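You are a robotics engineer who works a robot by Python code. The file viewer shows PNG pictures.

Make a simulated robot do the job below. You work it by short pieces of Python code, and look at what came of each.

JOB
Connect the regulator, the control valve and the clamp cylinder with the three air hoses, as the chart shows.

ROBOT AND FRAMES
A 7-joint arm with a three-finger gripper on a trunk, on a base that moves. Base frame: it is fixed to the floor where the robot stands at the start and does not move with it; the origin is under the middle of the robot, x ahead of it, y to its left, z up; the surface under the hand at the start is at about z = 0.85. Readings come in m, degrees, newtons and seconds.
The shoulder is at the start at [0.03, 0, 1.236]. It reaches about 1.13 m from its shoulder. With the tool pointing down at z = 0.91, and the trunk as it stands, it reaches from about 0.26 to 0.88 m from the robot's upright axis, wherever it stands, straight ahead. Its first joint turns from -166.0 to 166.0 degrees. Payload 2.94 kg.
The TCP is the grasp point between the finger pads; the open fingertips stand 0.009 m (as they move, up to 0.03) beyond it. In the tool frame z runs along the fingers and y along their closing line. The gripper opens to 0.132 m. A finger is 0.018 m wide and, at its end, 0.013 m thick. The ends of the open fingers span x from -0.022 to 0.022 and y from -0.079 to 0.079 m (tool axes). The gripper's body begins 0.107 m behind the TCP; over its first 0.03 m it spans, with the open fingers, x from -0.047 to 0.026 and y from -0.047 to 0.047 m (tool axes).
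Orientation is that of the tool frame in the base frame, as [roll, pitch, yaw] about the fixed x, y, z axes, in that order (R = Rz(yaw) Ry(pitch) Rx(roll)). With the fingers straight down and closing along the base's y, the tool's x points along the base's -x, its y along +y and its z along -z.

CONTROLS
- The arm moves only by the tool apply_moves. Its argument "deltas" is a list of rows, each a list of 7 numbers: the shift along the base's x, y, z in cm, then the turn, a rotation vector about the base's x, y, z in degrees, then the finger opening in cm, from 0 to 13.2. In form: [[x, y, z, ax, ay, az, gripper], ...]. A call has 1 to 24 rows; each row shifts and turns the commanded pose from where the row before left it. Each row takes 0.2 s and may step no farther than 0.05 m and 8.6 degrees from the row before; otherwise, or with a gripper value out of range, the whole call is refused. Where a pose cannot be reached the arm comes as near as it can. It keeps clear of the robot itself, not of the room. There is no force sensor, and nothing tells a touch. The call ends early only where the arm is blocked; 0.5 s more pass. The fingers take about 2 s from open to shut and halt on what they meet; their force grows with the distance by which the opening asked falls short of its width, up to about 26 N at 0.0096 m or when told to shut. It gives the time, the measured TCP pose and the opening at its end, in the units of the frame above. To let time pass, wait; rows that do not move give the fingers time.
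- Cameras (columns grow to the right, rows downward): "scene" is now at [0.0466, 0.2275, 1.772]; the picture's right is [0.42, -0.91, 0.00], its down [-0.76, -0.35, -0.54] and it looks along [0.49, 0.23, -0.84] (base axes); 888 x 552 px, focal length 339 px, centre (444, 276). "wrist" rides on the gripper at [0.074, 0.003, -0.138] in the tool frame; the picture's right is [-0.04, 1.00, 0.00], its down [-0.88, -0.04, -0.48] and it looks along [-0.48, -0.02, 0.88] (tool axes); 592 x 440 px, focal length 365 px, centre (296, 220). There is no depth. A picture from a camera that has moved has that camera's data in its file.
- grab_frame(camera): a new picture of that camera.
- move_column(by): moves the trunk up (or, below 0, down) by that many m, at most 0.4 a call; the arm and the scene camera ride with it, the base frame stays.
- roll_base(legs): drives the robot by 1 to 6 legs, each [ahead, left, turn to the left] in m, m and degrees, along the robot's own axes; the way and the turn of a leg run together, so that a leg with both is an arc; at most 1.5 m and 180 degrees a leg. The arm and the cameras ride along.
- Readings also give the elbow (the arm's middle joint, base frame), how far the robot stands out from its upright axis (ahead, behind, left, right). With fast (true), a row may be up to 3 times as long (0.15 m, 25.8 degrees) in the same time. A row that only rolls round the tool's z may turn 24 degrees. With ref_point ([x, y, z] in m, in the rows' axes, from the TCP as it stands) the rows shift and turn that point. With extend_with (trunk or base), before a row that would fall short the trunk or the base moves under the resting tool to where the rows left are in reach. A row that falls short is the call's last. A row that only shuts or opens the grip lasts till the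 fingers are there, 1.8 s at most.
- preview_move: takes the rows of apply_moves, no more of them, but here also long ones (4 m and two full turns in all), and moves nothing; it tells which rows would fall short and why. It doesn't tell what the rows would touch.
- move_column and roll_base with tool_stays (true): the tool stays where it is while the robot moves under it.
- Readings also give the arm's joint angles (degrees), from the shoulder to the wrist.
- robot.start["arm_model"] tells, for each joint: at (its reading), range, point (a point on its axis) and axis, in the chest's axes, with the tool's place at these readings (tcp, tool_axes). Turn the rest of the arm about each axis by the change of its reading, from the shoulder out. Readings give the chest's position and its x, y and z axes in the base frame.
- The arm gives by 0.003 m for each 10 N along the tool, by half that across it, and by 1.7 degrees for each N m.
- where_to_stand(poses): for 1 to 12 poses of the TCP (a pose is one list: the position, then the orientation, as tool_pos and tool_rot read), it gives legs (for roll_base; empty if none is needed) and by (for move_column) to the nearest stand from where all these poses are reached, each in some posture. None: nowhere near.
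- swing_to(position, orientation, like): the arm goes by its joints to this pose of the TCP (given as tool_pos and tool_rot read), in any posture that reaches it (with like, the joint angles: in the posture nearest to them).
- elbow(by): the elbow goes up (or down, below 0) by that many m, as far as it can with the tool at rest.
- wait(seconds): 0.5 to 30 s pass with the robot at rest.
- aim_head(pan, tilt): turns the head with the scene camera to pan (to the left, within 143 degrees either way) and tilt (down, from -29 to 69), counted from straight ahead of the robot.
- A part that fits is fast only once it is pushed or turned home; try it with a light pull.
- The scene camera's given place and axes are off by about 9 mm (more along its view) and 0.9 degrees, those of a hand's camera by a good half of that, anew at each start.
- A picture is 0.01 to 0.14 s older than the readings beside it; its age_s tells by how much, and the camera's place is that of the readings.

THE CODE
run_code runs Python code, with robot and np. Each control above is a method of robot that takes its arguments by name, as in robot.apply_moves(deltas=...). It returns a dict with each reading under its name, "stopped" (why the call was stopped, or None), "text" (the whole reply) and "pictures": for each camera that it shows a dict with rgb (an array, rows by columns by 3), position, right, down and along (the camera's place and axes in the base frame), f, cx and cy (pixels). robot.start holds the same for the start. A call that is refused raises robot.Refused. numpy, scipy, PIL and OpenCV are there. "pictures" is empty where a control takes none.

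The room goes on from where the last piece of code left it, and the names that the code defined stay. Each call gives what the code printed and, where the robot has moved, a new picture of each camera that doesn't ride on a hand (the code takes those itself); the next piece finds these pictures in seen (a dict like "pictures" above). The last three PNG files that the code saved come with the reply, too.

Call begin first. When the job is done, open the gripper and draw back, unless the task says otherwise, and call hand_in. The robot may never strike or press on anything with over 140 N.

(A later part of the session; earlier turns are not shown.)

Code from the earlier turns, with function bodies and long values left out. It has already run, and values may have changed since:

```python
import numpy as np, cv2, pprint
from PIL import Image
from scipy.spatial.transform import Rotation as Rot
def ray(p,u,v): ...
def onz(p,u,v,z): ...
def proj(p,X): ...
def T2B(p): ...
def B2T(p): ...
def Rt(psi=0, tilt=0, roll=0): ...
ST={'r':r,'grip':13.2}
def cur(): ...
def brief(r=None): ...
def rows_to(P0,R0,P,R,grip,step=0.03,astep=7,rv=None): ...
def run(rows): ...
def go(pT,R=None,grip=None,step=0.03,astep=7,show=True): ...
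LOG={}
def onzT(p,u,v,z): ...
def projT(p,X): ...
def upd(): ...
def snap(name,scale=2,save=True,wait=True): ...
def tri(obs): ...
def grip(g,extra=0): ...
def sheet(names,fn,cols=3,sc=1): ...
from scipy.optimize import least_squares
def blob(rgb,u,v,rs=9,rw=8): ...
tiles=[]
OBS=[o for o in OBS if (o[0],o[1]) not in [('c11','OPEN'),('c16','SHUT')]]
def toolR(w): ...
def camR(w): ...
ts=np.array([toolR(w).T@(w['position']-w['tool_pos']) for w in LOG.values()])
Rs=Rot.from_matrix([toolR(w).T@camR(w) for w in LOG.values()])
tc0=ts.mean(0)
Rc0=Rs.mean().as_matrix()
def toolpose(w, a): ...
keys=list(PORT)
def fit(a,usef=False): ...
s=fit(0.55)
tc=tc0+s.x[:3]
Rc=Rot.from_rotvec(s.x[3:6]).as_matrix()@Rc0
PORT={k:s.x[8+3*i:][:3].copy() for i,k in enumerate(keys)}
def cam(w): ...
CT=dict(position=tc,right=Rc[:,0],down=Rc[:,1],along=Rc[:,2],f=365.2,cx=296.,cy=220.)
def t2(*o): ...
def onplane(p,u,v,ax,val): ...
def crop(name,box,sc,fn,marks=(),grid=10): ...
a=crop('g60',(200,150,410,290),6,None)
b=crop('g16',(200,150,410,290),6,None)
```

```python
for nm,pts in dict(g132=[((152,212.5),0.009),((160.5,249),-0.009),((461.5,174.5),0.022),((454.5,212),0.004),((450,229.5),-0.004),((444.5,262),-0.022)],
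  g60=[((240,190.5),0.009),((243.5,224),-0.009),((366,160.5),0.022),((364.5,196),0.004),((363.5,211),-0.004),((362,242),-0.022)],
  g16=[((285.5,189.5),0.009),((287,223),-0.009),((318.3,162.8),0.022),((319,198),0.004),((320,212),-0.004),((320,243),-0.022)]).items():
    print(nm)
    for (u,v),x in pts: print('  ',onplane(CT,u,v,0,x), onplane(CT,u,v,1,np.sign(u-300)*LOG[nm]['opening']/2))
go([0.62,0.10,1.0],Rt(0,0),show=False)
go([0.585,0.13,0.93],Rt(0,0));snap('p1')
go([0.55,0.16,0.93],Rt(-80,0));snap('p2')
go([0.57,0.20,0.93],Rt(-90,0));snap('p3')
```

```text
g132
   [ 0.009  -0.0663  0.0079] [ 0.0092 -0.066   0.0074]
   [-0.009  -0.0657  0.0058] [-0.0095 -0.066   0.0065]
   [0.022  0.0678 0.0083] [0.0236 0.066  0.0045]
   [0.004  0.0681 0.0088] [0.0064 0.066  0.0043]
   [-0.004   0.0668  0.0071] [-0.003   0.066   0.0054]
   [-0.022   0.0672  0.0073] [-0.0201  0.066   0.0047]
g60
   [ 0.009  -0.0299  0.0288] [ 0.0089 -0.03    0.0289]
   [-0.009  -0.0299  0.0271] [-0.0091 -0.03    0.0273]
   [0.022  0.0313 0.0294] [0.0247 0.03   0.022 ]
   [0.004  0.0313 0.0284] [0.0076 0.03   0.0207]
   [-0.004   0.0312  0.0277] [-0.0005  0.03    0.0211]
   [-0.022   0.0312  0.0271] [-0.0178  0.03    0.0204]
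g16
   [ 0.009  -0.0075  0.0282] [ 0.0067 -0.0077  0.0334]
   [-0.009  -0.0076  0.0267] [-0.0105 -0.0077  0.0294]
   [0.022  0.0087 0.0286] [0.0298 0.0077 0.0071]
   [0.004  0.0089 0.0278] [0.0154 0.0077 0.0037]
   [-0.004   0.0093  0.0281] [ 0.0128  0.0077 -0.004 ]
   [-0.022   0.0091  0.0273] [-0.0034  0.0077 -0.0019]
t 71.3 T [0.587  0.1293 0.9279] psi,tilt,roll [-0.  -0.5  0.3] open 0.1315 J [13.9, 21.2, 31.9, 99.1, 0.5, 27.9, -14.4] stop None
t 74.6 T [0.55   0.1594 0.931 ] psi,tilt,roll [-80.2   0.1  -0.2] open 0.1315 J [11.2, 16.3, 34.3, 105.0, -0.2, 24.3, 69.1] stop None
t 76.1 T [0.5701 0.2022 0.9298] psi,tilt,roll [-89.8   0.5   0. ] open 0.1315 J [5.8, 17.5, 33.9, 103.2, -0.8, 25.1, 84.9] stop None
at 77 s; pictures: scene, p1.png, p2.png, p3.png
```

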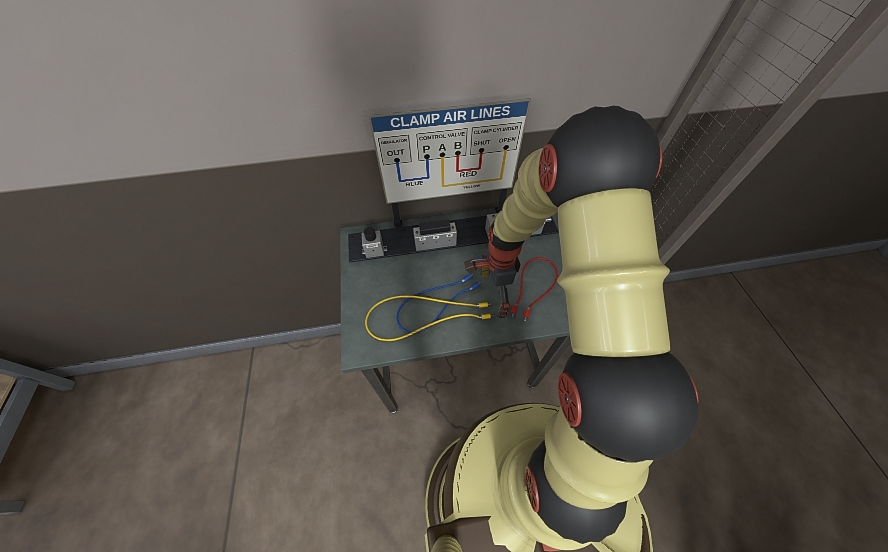

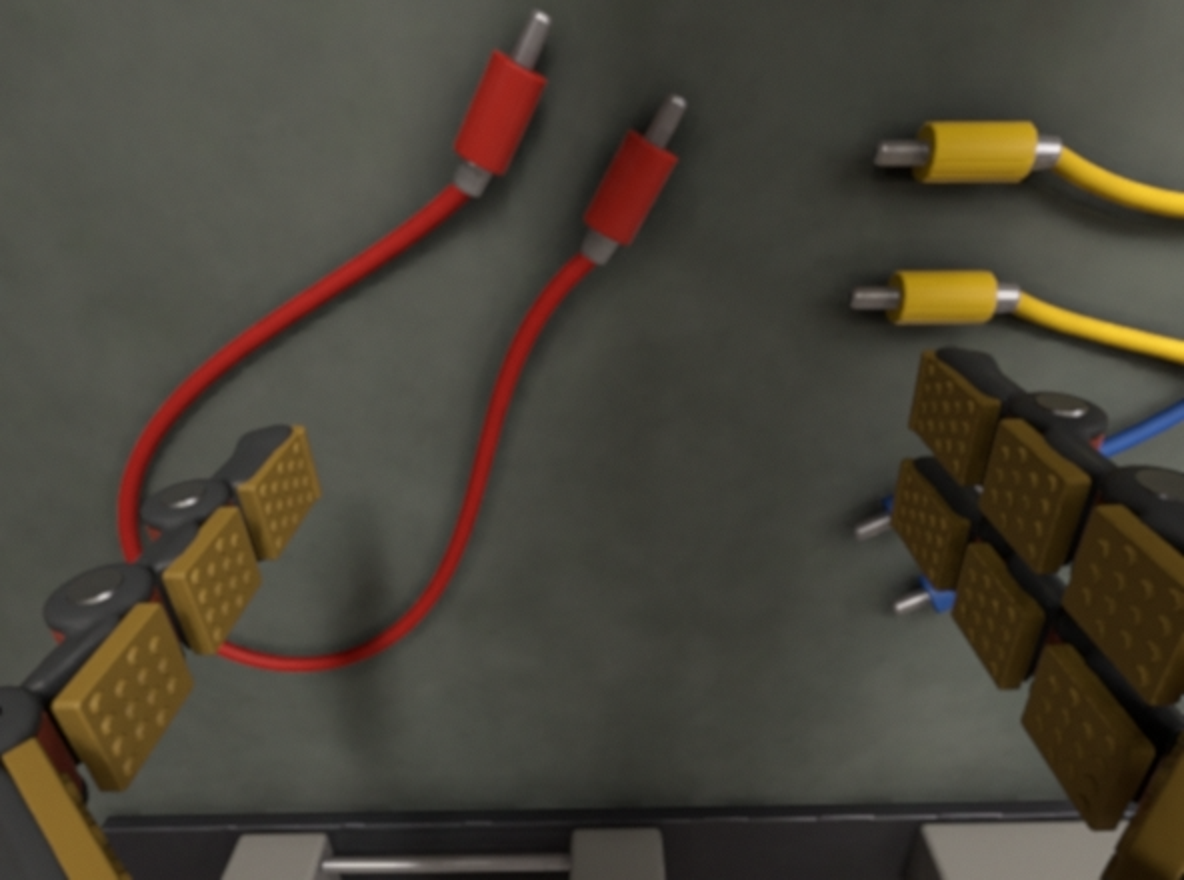

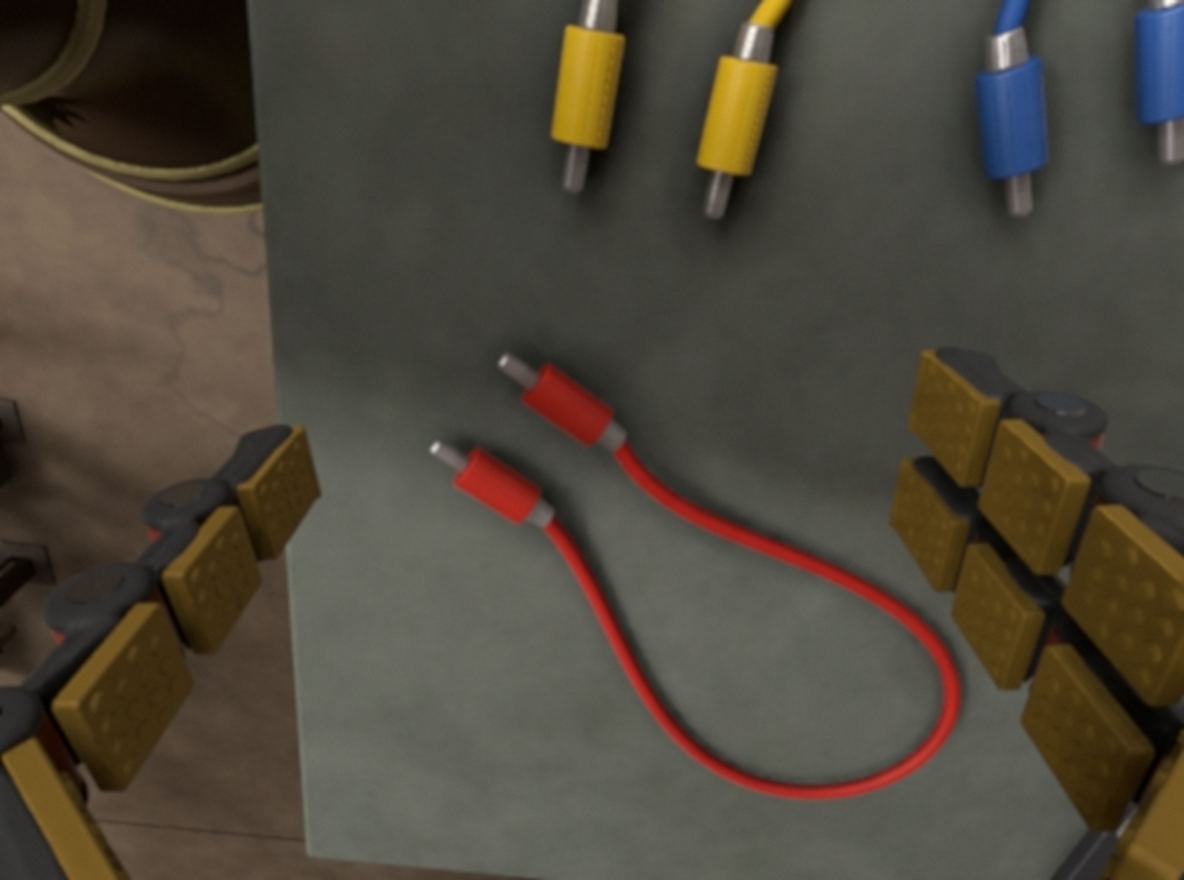

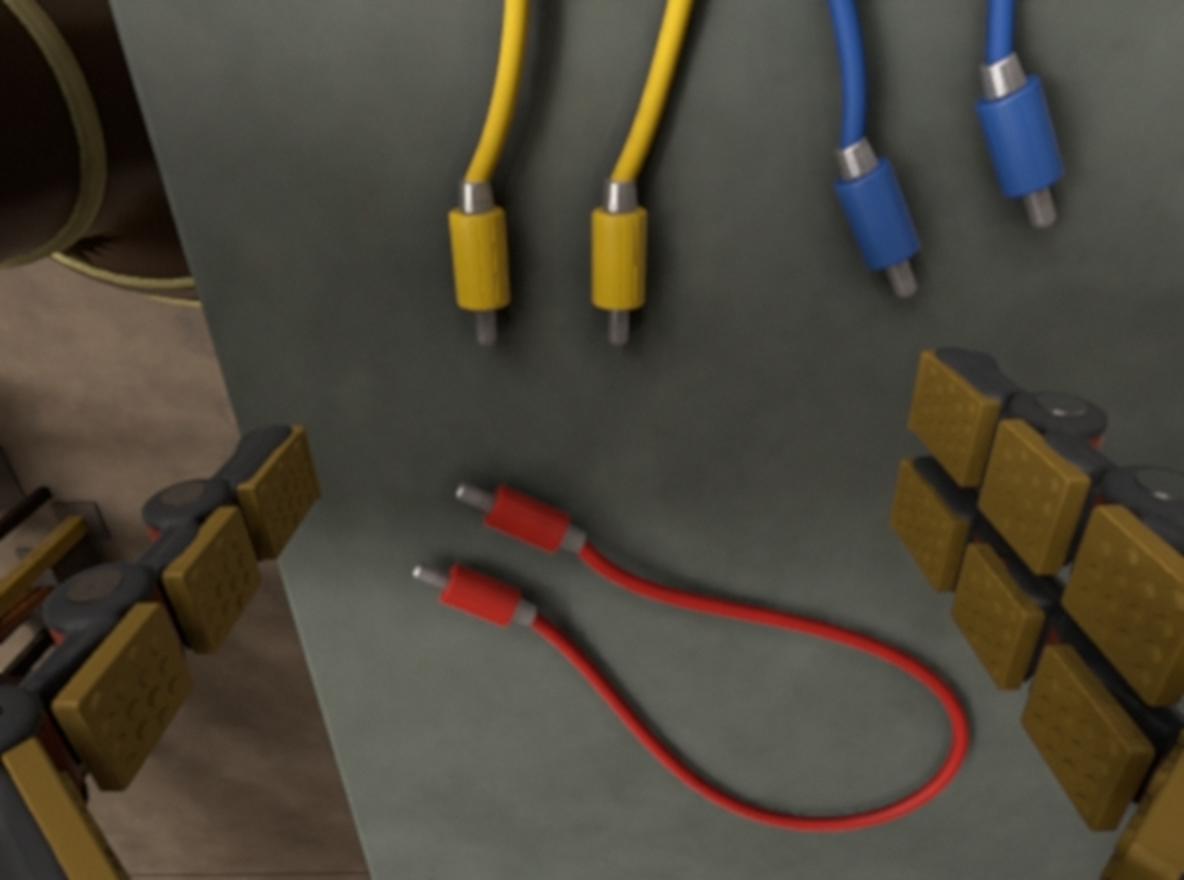

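```python
from scipy.spatial import ConvexHull
def chroma(rgb,col):
    a=rgb.astype(float);R,G,Bc=a[...,0],a[...,1],a[...,2]
    return {'r':R-(G+Bc)/2,'y':(R+G)/2-Bc,'b':Bc-(R+G)/2}[col]
def projN(c,X):
    d=X-c['position'];z=d@c['along']
    return np.stack([c['cx']+c['f']*(d@c['right'])/z,c['cy']+c['f']*(d@c['down'])/z],-1)
def circ(C,a,r,n=48):
    u=np.cross(a,[0,0,1.]);u/=np.linalg.norm(u);v=np.cross(a,u);t=np.linspace(0,2*np.pi,n,endpoint=False)
    return C+r*(np.outer(np.cos(t),u)+np.outer(np.sin(t),v))
def hull(c,C,a,r,s0,s1,r1=None):
    q=projN(c,np.vstack([circ(C+a*s0,a,r),circ(C+a*s1,a,r if r1 is None else r1)]))
    return ConvexHull(q)
def sd(h,XY): return (XY@h.equations[:,:2].T+h.equations[:,2]).max(-1)
def axisT(yaw,pitch): 
    y,p=np.radians([yaw,pitch]);return T2B([np.cos(y)*np.cos(p),np.sin(y)*np.cos(p),np.sin(p)])
DIM=dict(r=0.008,L=0.030,rs=0.003,Ls=0.015,rf=0.0045,Lf=0.008)
def fitplug(names,col,x0,free=(0,1,2,3),iters=3,verbose=True):
    x=np.array(list(x0)+[0]*(5-len(x0))+[DIM['r'],DIM['L']],float) # n,l,z,yaw,pitch,r,L
    free=list(free);cs=[cam(n) for n in names]
    for it in range(iters):
        data=[]
        C=T2B(x[:3]);a=axisT(x[3],x[4])
        for c in cs:
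            h=hull(c,C,a,x[5],-x[6]/2,x[6]/2);lo=np.maximum(h.min_bound.astype(int)-10,0);hi=np.minimum(h.max_bound.astype(int)+11,[592,440])
            Y,X=np.mgrid[lo[1]:hi[1],lo[0]:hi[0]];XY=np.stack([X+.5,Y+.5],-1);d=sd(h,XY)
            ch=chroma(c['rgb'],col)[lo[1]:hi[1],lo[0]:hi[0]]
            bg=np.median(ch[d>4]);fgm=ch>(bg+np.percentile(ch,85))/2
            core=cv2.erode(fgm.astype(np.uint8),np.ones((5,5),np.uint8)).astype(float)
            fg=cv2.GaussianBlur(ch*core,(0,0),2.0)/(cv2.GaussianBlur(core,(0,0),2.0)+1e-9)
            fg=np.where(cv2.GaussianBlur(core,(0,0),2.0)>1e-4,fg,np.percentile(ch,85))
            al=np.clip((ch-bg)/(fg-bg),0,1)
            ex=(sd(hull(c,C,a,0.0055,-x[6]/2-0.02,-x[6]/2),XY)<1)|(sd(hull(c,C,a,0.0035,x[6]/2,x[6]/2+0.015),XY)<1)
            m=(np.abs(d)<(8 if it==0 else 4))&~ex
            data.append((c,XY[m],al[m]))
        sg=2.0 if it==0 else 0.7
        def res(v):
            y=x.copy();y[free]=v;C=T2B(y[:3]);a=axisT(y[3],y[4])
            return np.concatenate([1/(1+np.exp(np.clip(sd(hull(c,C,a,y[5],-y[6]/2,y[6]/2),XY)/sg,-30,30)))-al for c,XY,al in data])
        sc=np.array([1e-3,1e-3,1e-3,2,2,1e-3,1e-3])[free]
        s=least_squares(lambda v:res(x[free]+v*sc),np.zeros(len(free)),diff_step=None,method='lm');x[free]=x[free]+s.x*sc
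    if verbose: print(col,x,'rms',round(float(np.sqrt(np.mean(s.fun**2))),3))
    return x
def overlay(c,C,a,box,sc,extra=()):
    im=crop(c['rgb'],box,sc,None,marks=extra)
    D=DIM
    for r,s0,s1 in [(D['r'],-D['L']/2,D['L']/2),(D['rs'],D['L']/2,D['L']/2+D['Ls']),(D['rf'],-D['L']/2-D['Lf'],-D['L']/2)]:
        h=hull(c,C,a,r,s0,s1);q=h.points[h.vertices]
        cv2.polylines(im,[np.round(((q-box[:2])*sc-0.5)*16).astype(np.int32)],True,(0,255,0),1,cv2.LINE_AA,4)
    return im
def showplug(names,x,fn,half=50,sc=5):
    ims=[]
    for n in names:
        c=cam(n);C=T2B(x[:3]);u,v=proj(c,C).astype(int);u=int(np.clip(u,half,592-half));v=int(np.clip(v,half,440-half))
        ims.append(overlay(c,C,axisT(x[3],x[4]),(u-half,v-half,u+half,v+half),sc))
    im=np.hstack(ims)
    if fn: Image.fromarray(im).save(fn)
    return im
A=(0,1,2,3,4,5,6)
g=lambda n,u,v:onzT(cam(n),u/2,v/2,0.857)
xr1=fitplug(['p1','p2','p3','a2','a3'],'r',[*g('p1',632,187),155],A,4)
xr2=fitplug(['p1','p2','p3','a2','a3'],'r',[*g('p1',500,113),155],A,4)
xy1=fitplug(['p1','p2','p3','a2','a3'],'y',[*g('p3',619,259),-90],A,4)
xy2=fitplug(['p1','p2','p3','a2','a3'],'y',[*g('p3',480,259),-90],A,4)
xb2=fitplug(['g30','p2','p3','a2','c4'],'b',[*g('p3',877,216),-60],A,4)
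xb1=fitplug(['g30','c10','p3','a2','c4'],'b',[*g('p3',1020,138),-60],A,4)
Image.fromarray(np.vstack([showplug(['p1','p2','p3'],xr1,None),showplug(['p1','p2','p3'],xy1,None)])).save('o.png')
```

```text
r [  0.5408   0.1389   0.8577 149.3902   0.1838   0.0072   0.0252] rms 0.074
r [  0.521    0.1053   0.8578 149.2841   0.3032   0.0072   0.0253] rms 0.08
y [  0.5739   0.2291   0.8594 -91.5804  -1.9315   0.007    0.025 ] rms 0.098
y [  0.5347   0.2304   0.859  -91.957    0.3079   0.0072   0.0252] rms 0.107
b [  0.6453   0.2384   0.8589 -61.745   -0.7015   0.0072   0.0254] rms 0.097
b [  0.6792   0.2569   0.8597 -61.307   -1.6233   0.0072   0.0255] rms 0.112
at 77 s; pictures: o.png
```

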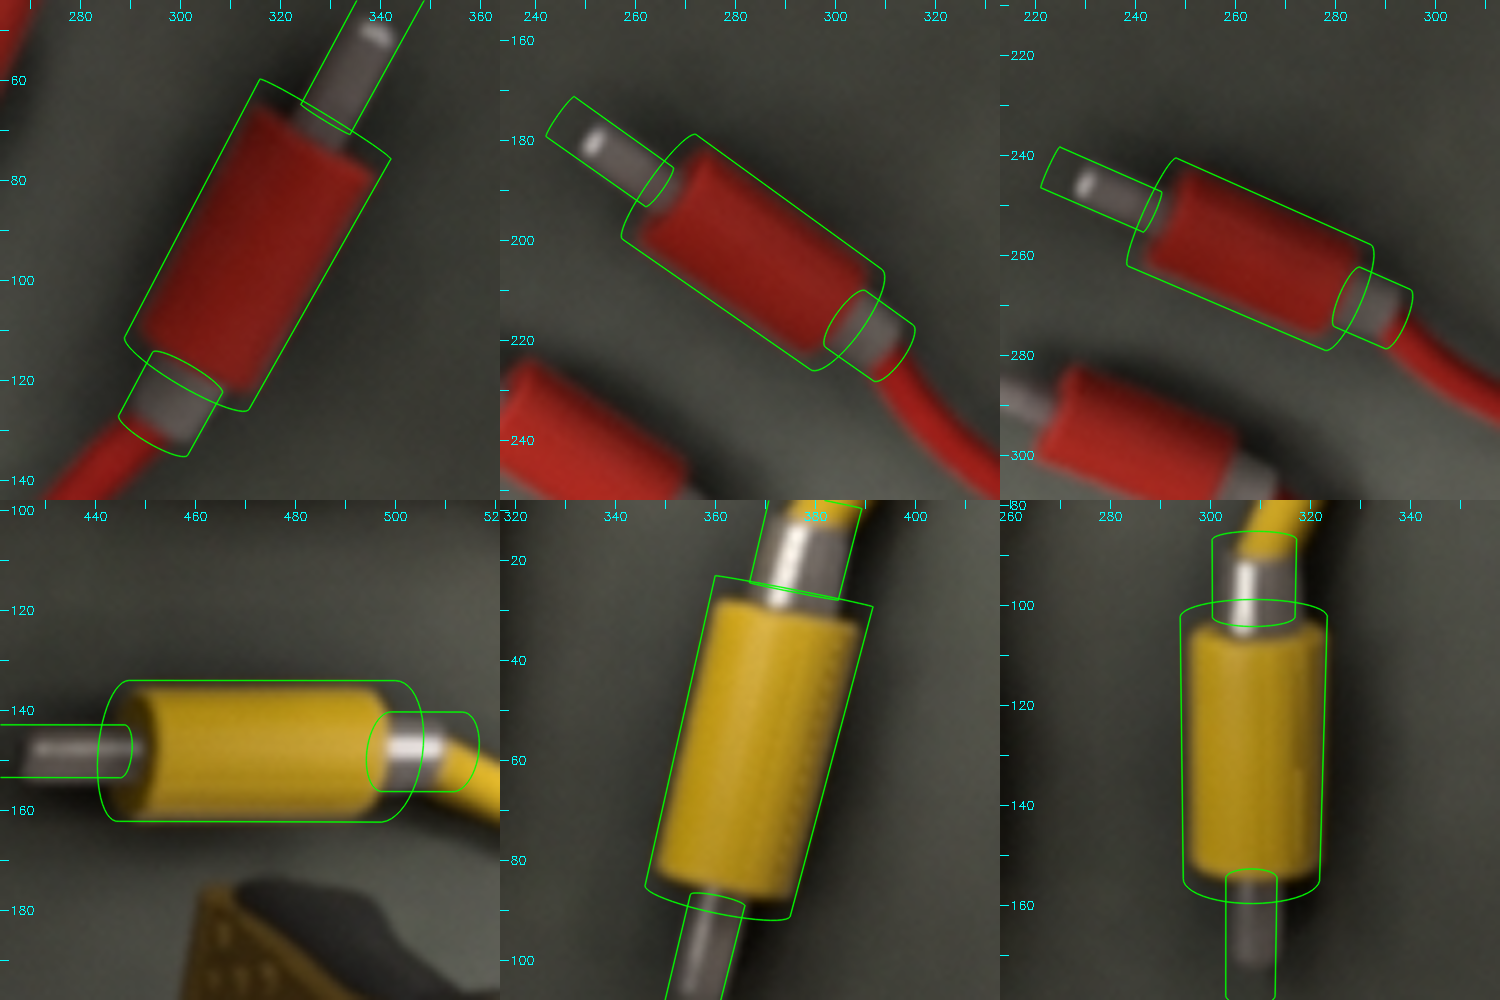

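```python
DIM.update(r=0.0071,L=0.0252,rs=0.003,Ls=0.012,rf=0.0045,Lf=0.007)
for n in ['g132','g60','g40','g30','g16','g0']:
    c=cam(n);print(n,[ (None if (b:=blob(c['rgb'],*projT(c,PORT[k]))) is None else np.round(b,2)) for k in ('A','OUT','SHUT')],np.round(projT(c,PORT['A']),2))
XB=-0.0110
def grasp_pos(x,z):
    a=np.array([np.cos(np.radians(x[3])),np.sin(np.radians(x[3])),0]);lft=np.array([-a[1],a[0],0])
    p=np.array(x[:3])+a*XB-lft*0.0005;p[2]=z;return p
def rel(dT=(0,0,0),rv=(0,0,0),g=None,n=1,hold=0,show=False):
    if g is not None: ST['grip']=g
    d=T2B(dT)*100/n;v=T2B(rv)/n
    r=run([[*d,*v,ST['grip']]]*n+[[0,0,0,0,0,0,ST['grip']]]*hold)
    if show: brief()
    return r
go([0.60,0.22,0.96],Rt(-80,0),grip=2.8,show=False)
go(grasp_pos(xb1,0.93),Rt(xb1[3],0))
go(grasp_pos(xb1,0.905),Rt(xb1[3],0))
def relplug(name,col,x):
    y=fitplug([name],col,[x[0],x[1],0.8585,x[3]],(0,1,3),verbose=False)
    c=cam(name);Ct=c['R'].T@(T2B(y[:3])-c['P']);at=c['R'].T@axisT(y[3],0)
    print(name,'plug',y[:4],'in tool mm',np.round(Ct*1000,2),'yaw',round(np.degrees(np.arctan2(at[1],-at[0])),2),'P',B2T(c['P']))
    return y,Ct
snap('h0');relplug('h0','b',xb1)
for i,d in enumerate([(0,0,0),(0,0,0),(0.001,0,0),(0.001,0,0),(-0.001,0,0),(-0.001,0,0),(0,0.001,0),(0,0.001,0),(0,-0.001,0),(0,-0.001,0)]):
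    rel(d);snap('h',save=False);print(d,end=' ');relplug('h','b',xb1)
```

```text
g132 [array([298.7 , 288.81]), None, None] [298.9  288.13]
g60 [array([299.02, 288.8 ]), array([554.66, 282.68]), array([ 56.9 , 294.62])] [299.42 287.66]
g40 [array([298.89, 288.8 ]), array([554.52, 282.85]), array([ 56.96, 294.48])] [299.32 287.72]
g30 [array([299.42, 289.29]), array([555.47, 283.52]), array([ 57.43, 294.73])] [299.61 289.87]
g16 [array([298.46, 288.36]), array([554.15, 282.25]), array([ 56.37, 294.19])] [298.48 288.33]
g0 [None, array([555.16, 282.54]), array([ 57.67, 294.2 ])] [299.56 287.28]
t 80.6 T [0.6731 0.2684 0.9282] psi,tilt,roll [-61.   -0.3   0.1] open 0.0276 J [-1.4, 28.3, 28.8, 88.7, 0.7, 33.9, 62.0] stop None
t 81.3 T [0.6725 0.2664 0.9062] psi,tilt,roll [-61.6  -0.    0.3] open 0.0276 J [-1.3, 30.1, 29.8, 88.0, 0.3, 31.6, 62.6] stop None
h0 plug [  0.6796   0.2564   0.8585 -61.7351] in tool mm [-12.36   1.91  47.52] yaw -0.13 P [0.6719 0.2663 0.906 ]
(0, 0, 0) h plug [  0.68     0.2565   0.8585 -61.7731] in tool mm [-12.99   2.06  49.11] yaw -0.15 P [0.6718 0.2668 0.9076]
(0, 0, 0) h plug [  0.6801   0.2566   0.8585 -61.8187] in tool mm [-12.94   2.1   49.01] yaw -0.2 P [0.6719 0.2668 0.9075]
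(0.001, 0, 0) h plug [  0.6798   0.2568   0.8585 -61.5446] in tool mm [-12.59   1.43  49.42] yaw 0.08 P [0.6724 0.2671 0.9079]
(0.001, 0, 0) h plug [  0.6805   0.2567   0.8585 -61.553 ] in tool mm [-11.78   0.71  49.13] yaw 0.02 P [0.674  0.2666 0.9076]
(-0.001, 0, 0) h plug [  0.6802   0.2564   0.8585 -61.3537] in tool mm [-11.27   1.45  48.62] yaw 0.24 P [0.6734 0.2655 0.9071]
(-0.001, 0, 0) h plug [  0.6801   0.2562   0.8585 -61.6502] in tool mm [-11.52   2.17  48.27] yaw -0.06 P [0.6725 0.2652 0.9068]
(0, 0.001, 0) h plug [  0.6799   0.256    0.8585 -61.8799] in tool mm [-13.03   1.85  48.53] yaw -0.24 P [0.672  0.2665 0.907 ]
(0, 0.001, 0) h plug [  0.6797   0.2566   0.8585 -61.5585] in tool mm [-13.49   1.27  48.05] yaw 0.05 P [0.672  0.2677 0.9066]
(0, -0.001, 0) h plug [  0.6794   0.2563   0.8585 -61.7503] in tool mm [-12.89   1.89  48.42] yaw -0.17 P [0.6714 0.2667 0.9069]
(0, -0.001, 0) h plug [  0.6797   0.256    0.8585 -61.6699] in tool mm [-11.97   1.84  48.59] yaw -0.07 P [0.6723 0.2655 0.9071]
at 92 s; pictures: scene, h0.png
```

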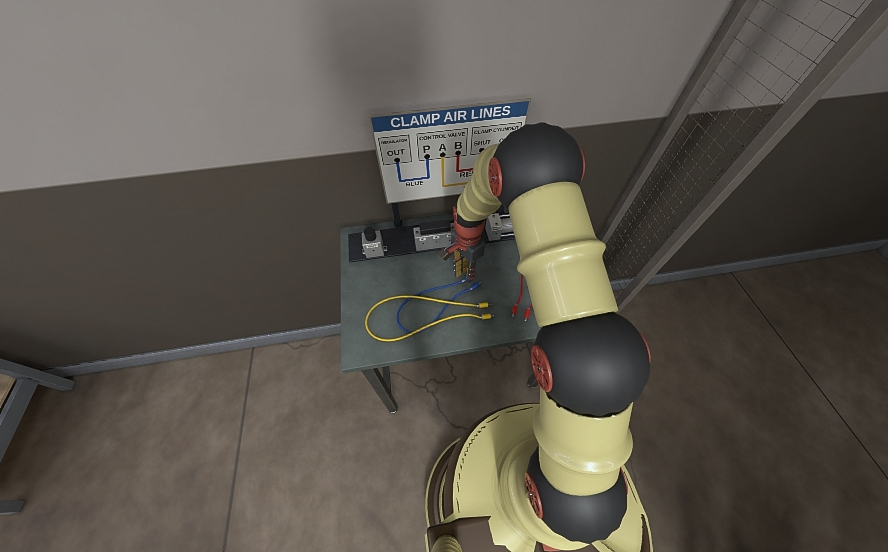

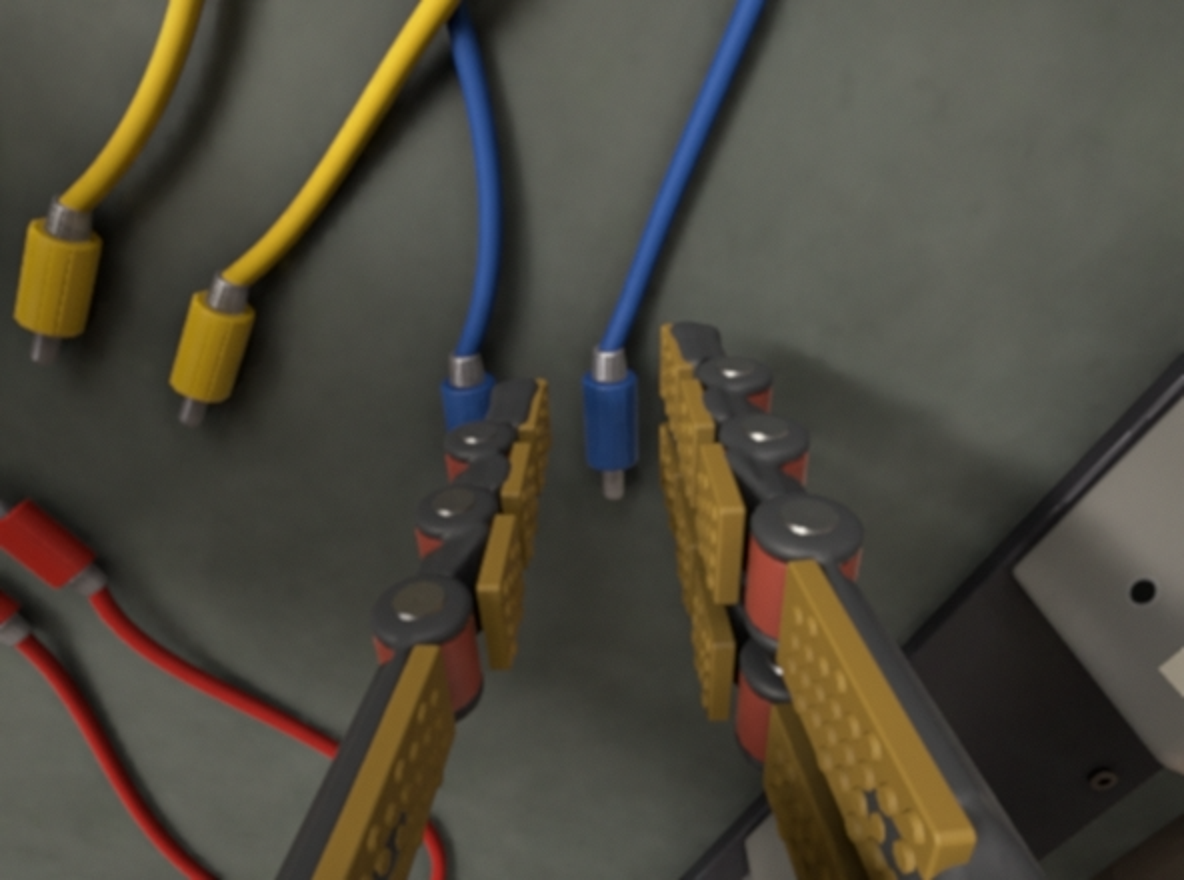

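```python
def center_on(name,col,x,ztarget):
    y,Ct=relplug(name,col,x);c=cam(name)
    # wanted TCP
    a=axisT(y[3],0);lft=np.array([-a[1],a[0],0])
    k=(ztarget-0.8585)
    Pw=T2B(y[:3])+a*XB-lft*0.0006+np.array([0,0,k])
    d=B2T(Pw-c['P']);rv=B2T(Rot.from_matrix(Rt(y[3],0)@c['R'].T).as_rotvec(degrees=True))
    print(' move mm',np.round(d*1000,1),'rv',np.round(rv,2))
    return d,rv,y
d,rv,y=center_on('h','b',xb1,0.890);rel(d,rv,n=2)
snap('h1',save=False);d,rv,y=center_on('h1','b',y,0.8815);rel(d,(0,0,rv[2]),n=2)
snap('h2');brief();d,rv,y=center_on('h2','b',y,0.8815)
showplug(['h1','h2'],y,'o.png',half=70)
```

```text
h plug [  0.6797   0.256    0.8585 -61.6699] in tool mm [-11.97   1.84  48.59] yaw -0.07 P [0.6723 0.2655 0.9071]
 move mm [  1.7  -0.1 -17.1] rv [-0.14  0.2  -0.07]
h1 plug [  0.6788   0.2556   0.8585 -61.7165] in tool mm [-11.17   0.61  31.54] yaw -0.18 P [0.6729 0.2652 0.89  ]
 move mm [ 0.1 -0.1 -8.5] rv [ 0.02 -0.03 -0.18]
t 94.5 T [0.6743 0.2651 0.8823] psi,tilt,roll [-61.5   0.1   0. ] open 0.0276 J [-1.2, 32.7, 30.4, 86.4, 0.2, 30.2, 62.6] stop None
h2 plug [  0.6796   0.2563   0.8585 -61.7661] in tool mm [-10.63   1.35  23.46] yaw -0.16 P [0.6734 0.265  0.882 ]
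 move mm [ 0.5  0.7 -0.5] rv [ 0.04  0.02 -0.16]
at 95 s; pictures: scene, h2.png, o.png
```

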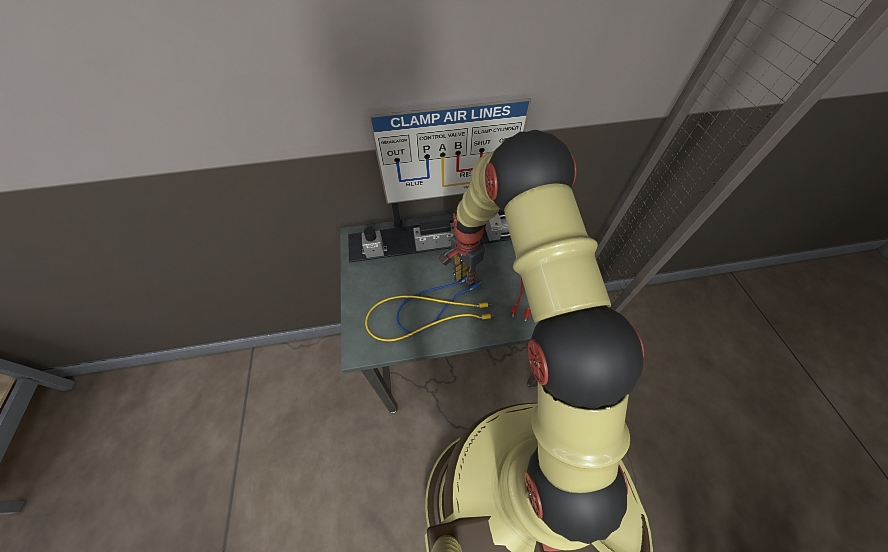

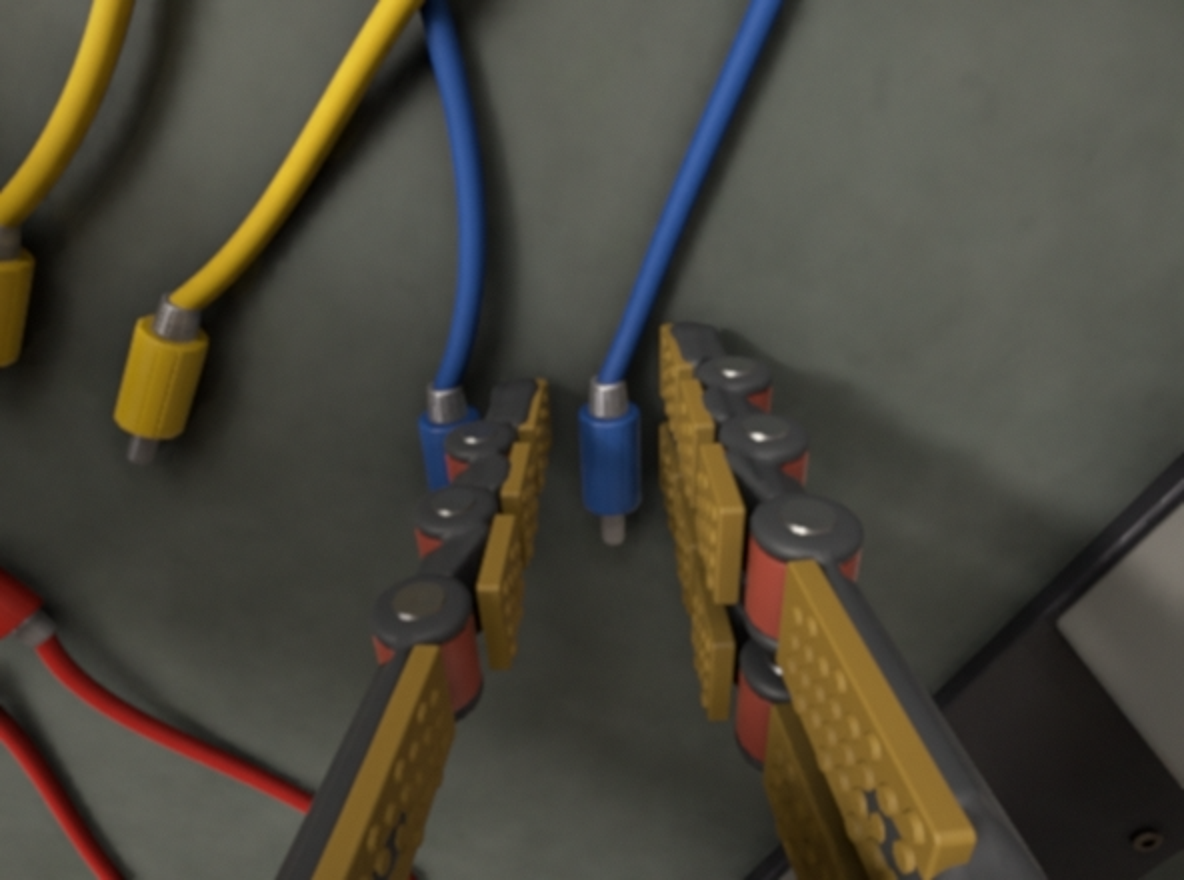

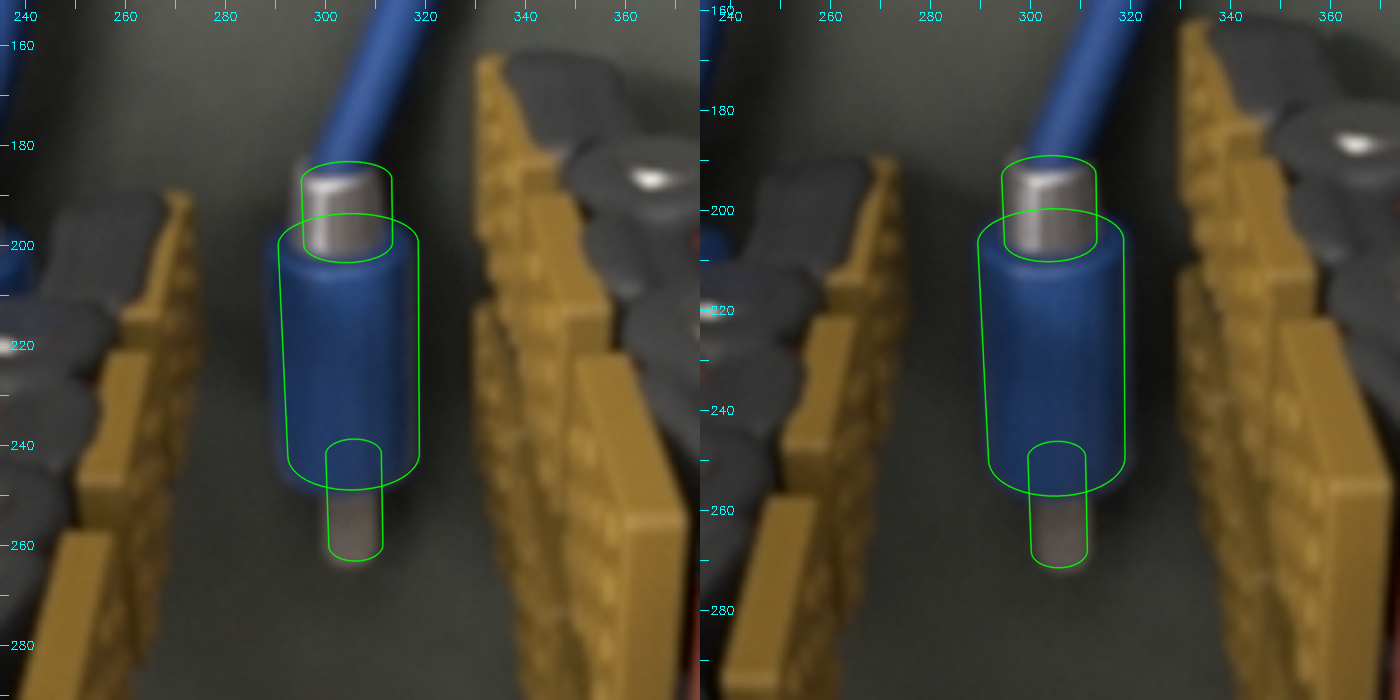

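```python
rel(d,(0,0,0));snap('h3',save=False);y3,Ct3=relplug('h3','b',y)
grip(0,extra=3);snap('h4');brief();y4,Ct4=relplug('h4','b',y)
rel((0,0,0.02),n=2);snap('h5',save=False);brief()
def inhand(names,Ct,at,fn,box=(250,160,360,300),sc=5):
    ims=[]
    for n in names:
        c=dict(CT);c['rgb']=LOG[n]['rgb'];ims.append(overlay(c,np.array(Ct),np.array(at,float),box,sc))
    Image.fromarray(np.hstack(ims)).save(fn)
inhand(['h3','h4','h5'],Ct3,[-1,0,0],'o.png')
```

```text
h3 plug [  0.6806   0.2564   0.8585 -61.6134] in tool mm [-11.87   0.86  23.14] yaw -0.05 P [0.6741 0.2664 0.8816]
t 97.6 T [0.6745 0.2662 0.8827] psi,tilt,roll [-62.   -0.   -0.2] open 0.0149 J [-1.3, 32.8, 30.4, 86.3, 0.0, 30.3, 63.2] stop None
h4 plug [  0.6809   0.2538   0.8585 -63.1401] in tool mm [-14.26   0.36  23.48] yaw -1.2 P [0.6739 0.2663 0.882 ]
t 99.1 T [0.6747 0.2647 0.9008] psi,tilt,roll [-62.   -0.   -0.2] open 0.0001 J [-1.3, 31.0, 29.8, 87.1, 0.0, 31.9, 63.2] stop None
at 99 s; pictures: scene, h4.png, o.png
```

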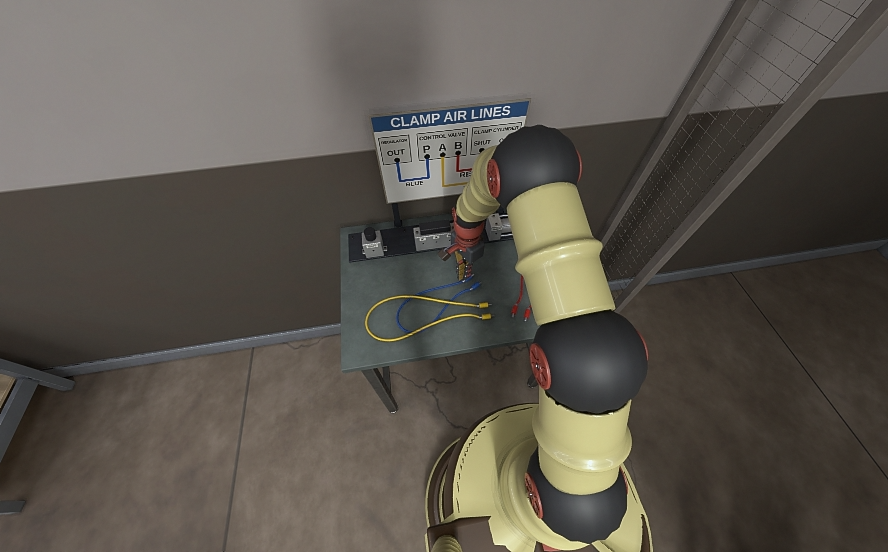

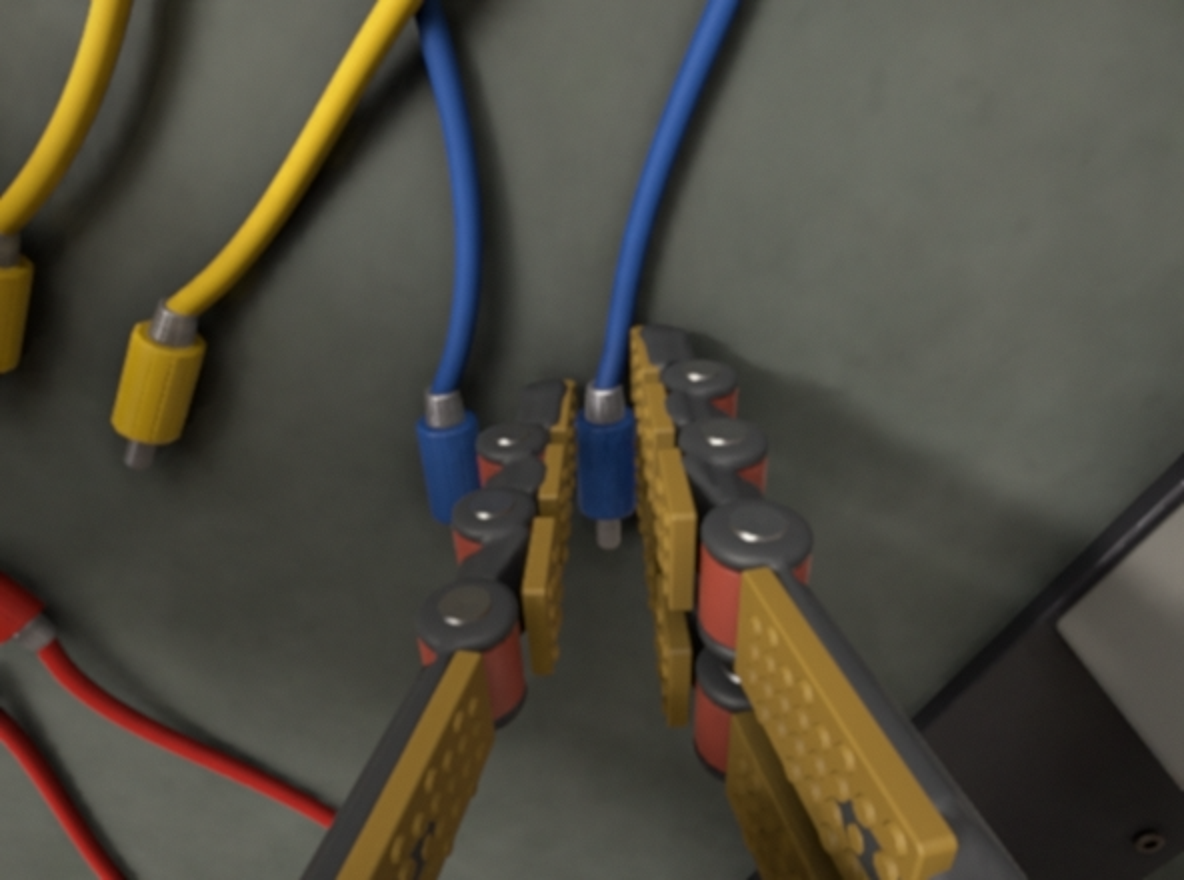

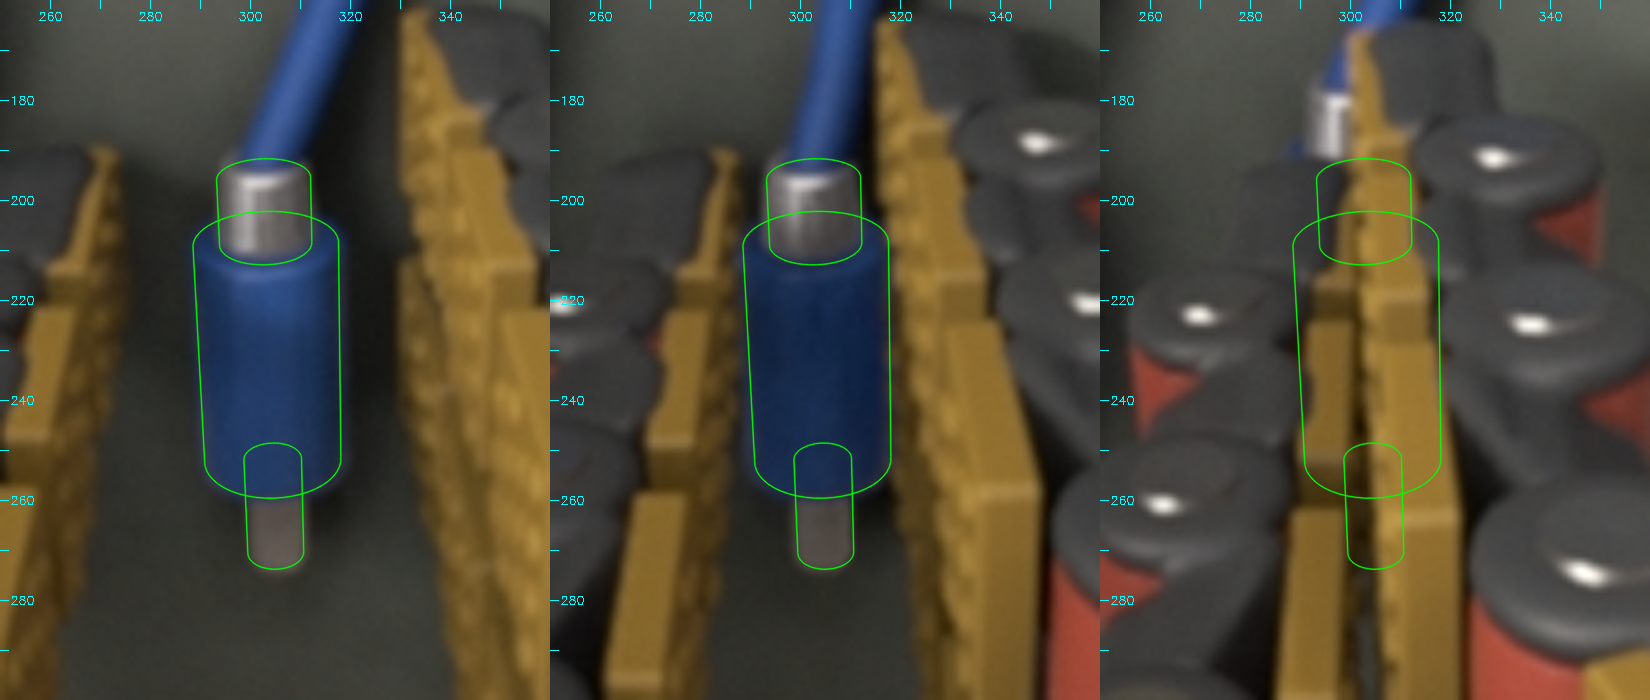

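```python
grip(2.8,extra=1);snap('h6');y,Ct=relplug('h6','b',y3)
d,rv,y=center_on('h6','b',y,0.890);rel(d,rv,n=2)
snap('h',save=False);d,rv,y=center_on('h','b',y,0.883);rel(d,(0,0,rv[2]),n=2)
for i in range(7):
    snap('t%d'%i,save=False);c=cam('t%d'%i);b=blob(c['rgb'],*projT(c,[0.846,0.27,0.93]))
    yy=fitplug(['t%d'%i],'b',[y[0],y[1],0.8585,y[3]],(0,1,3),verbose=False)
    print(i,'cmd',0.883-0.001*i,'P',B2T(c['P']),'tool z',LOG['t%d'%i]['tool_pos'][2],'plug px',proj(c,T2B(yy[:3])),'open',ST['r']['opening'])
    if i<6: rel((0,0,-0.001))
snap('h7')
```

```text
h6 plug [  0.6781   0.2555   0.8585 -63.0338] in tool mm [-11.56  -0.85  42.39] yaw -1.1 P [0.6735 0.2662 0.9009]
h6 plug [  0.6781   0.2555   0.8585 -63.0338] in tool mm [-11.56  -0.85  42.39] yaw -1.1 P [0.6735 0.2662 0.9009]
 move mm [ -1.   -1.2 -10.9] rv [ 0.13 -0.24 -1.1 ]
h plug [  0.6784   0.2557   0.8585 -63.0299] in tool mm [-10.81   0.27  31.38] yaw 0.14 P [0.6732 0.2654 0.8898]
 move mm [-0.3 -0.1 -6.8] rv [0.18 0.18 0.14]
0 cmd 0.883 P [0.6729 0.2649 0.8833] tool z 0.8846 plug px [303.2829 227.8286] open 0.0277
1 cmd 0.882 P [0.6724 0.2653 0.8823] tool z 0.8824 plug px [303.4205 228.4713] open 0.0277
2 cmd 0.881 P [0.6732 0.265  0.882 ] tool z 0.882 plug px [302.3646 229.3838] open 0.0277
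3 cmd 0.88 P [0.6727 0.2653 0.88  ] tool z 0.8801 plug px [302.6026 230.3685] open 0.0277
4 cmd 0.879 P [0.6728 0.2648 0.8797] tool z 0.8792 plug px [302.812  231.6175] open 0.0277
5 cmd 0.878 P [0.6728 0.2648 0.8797] tool z 0.8791 plug px [302.674  231.6001] open 0.0277
6 cmd 0.877 P [0.6728 0.2649 0.8796] tool z 0.8791 plug px [302.6595 231.6266] open 0.0277
at 110 s; pictures: scene, h6.png, h7.png
```

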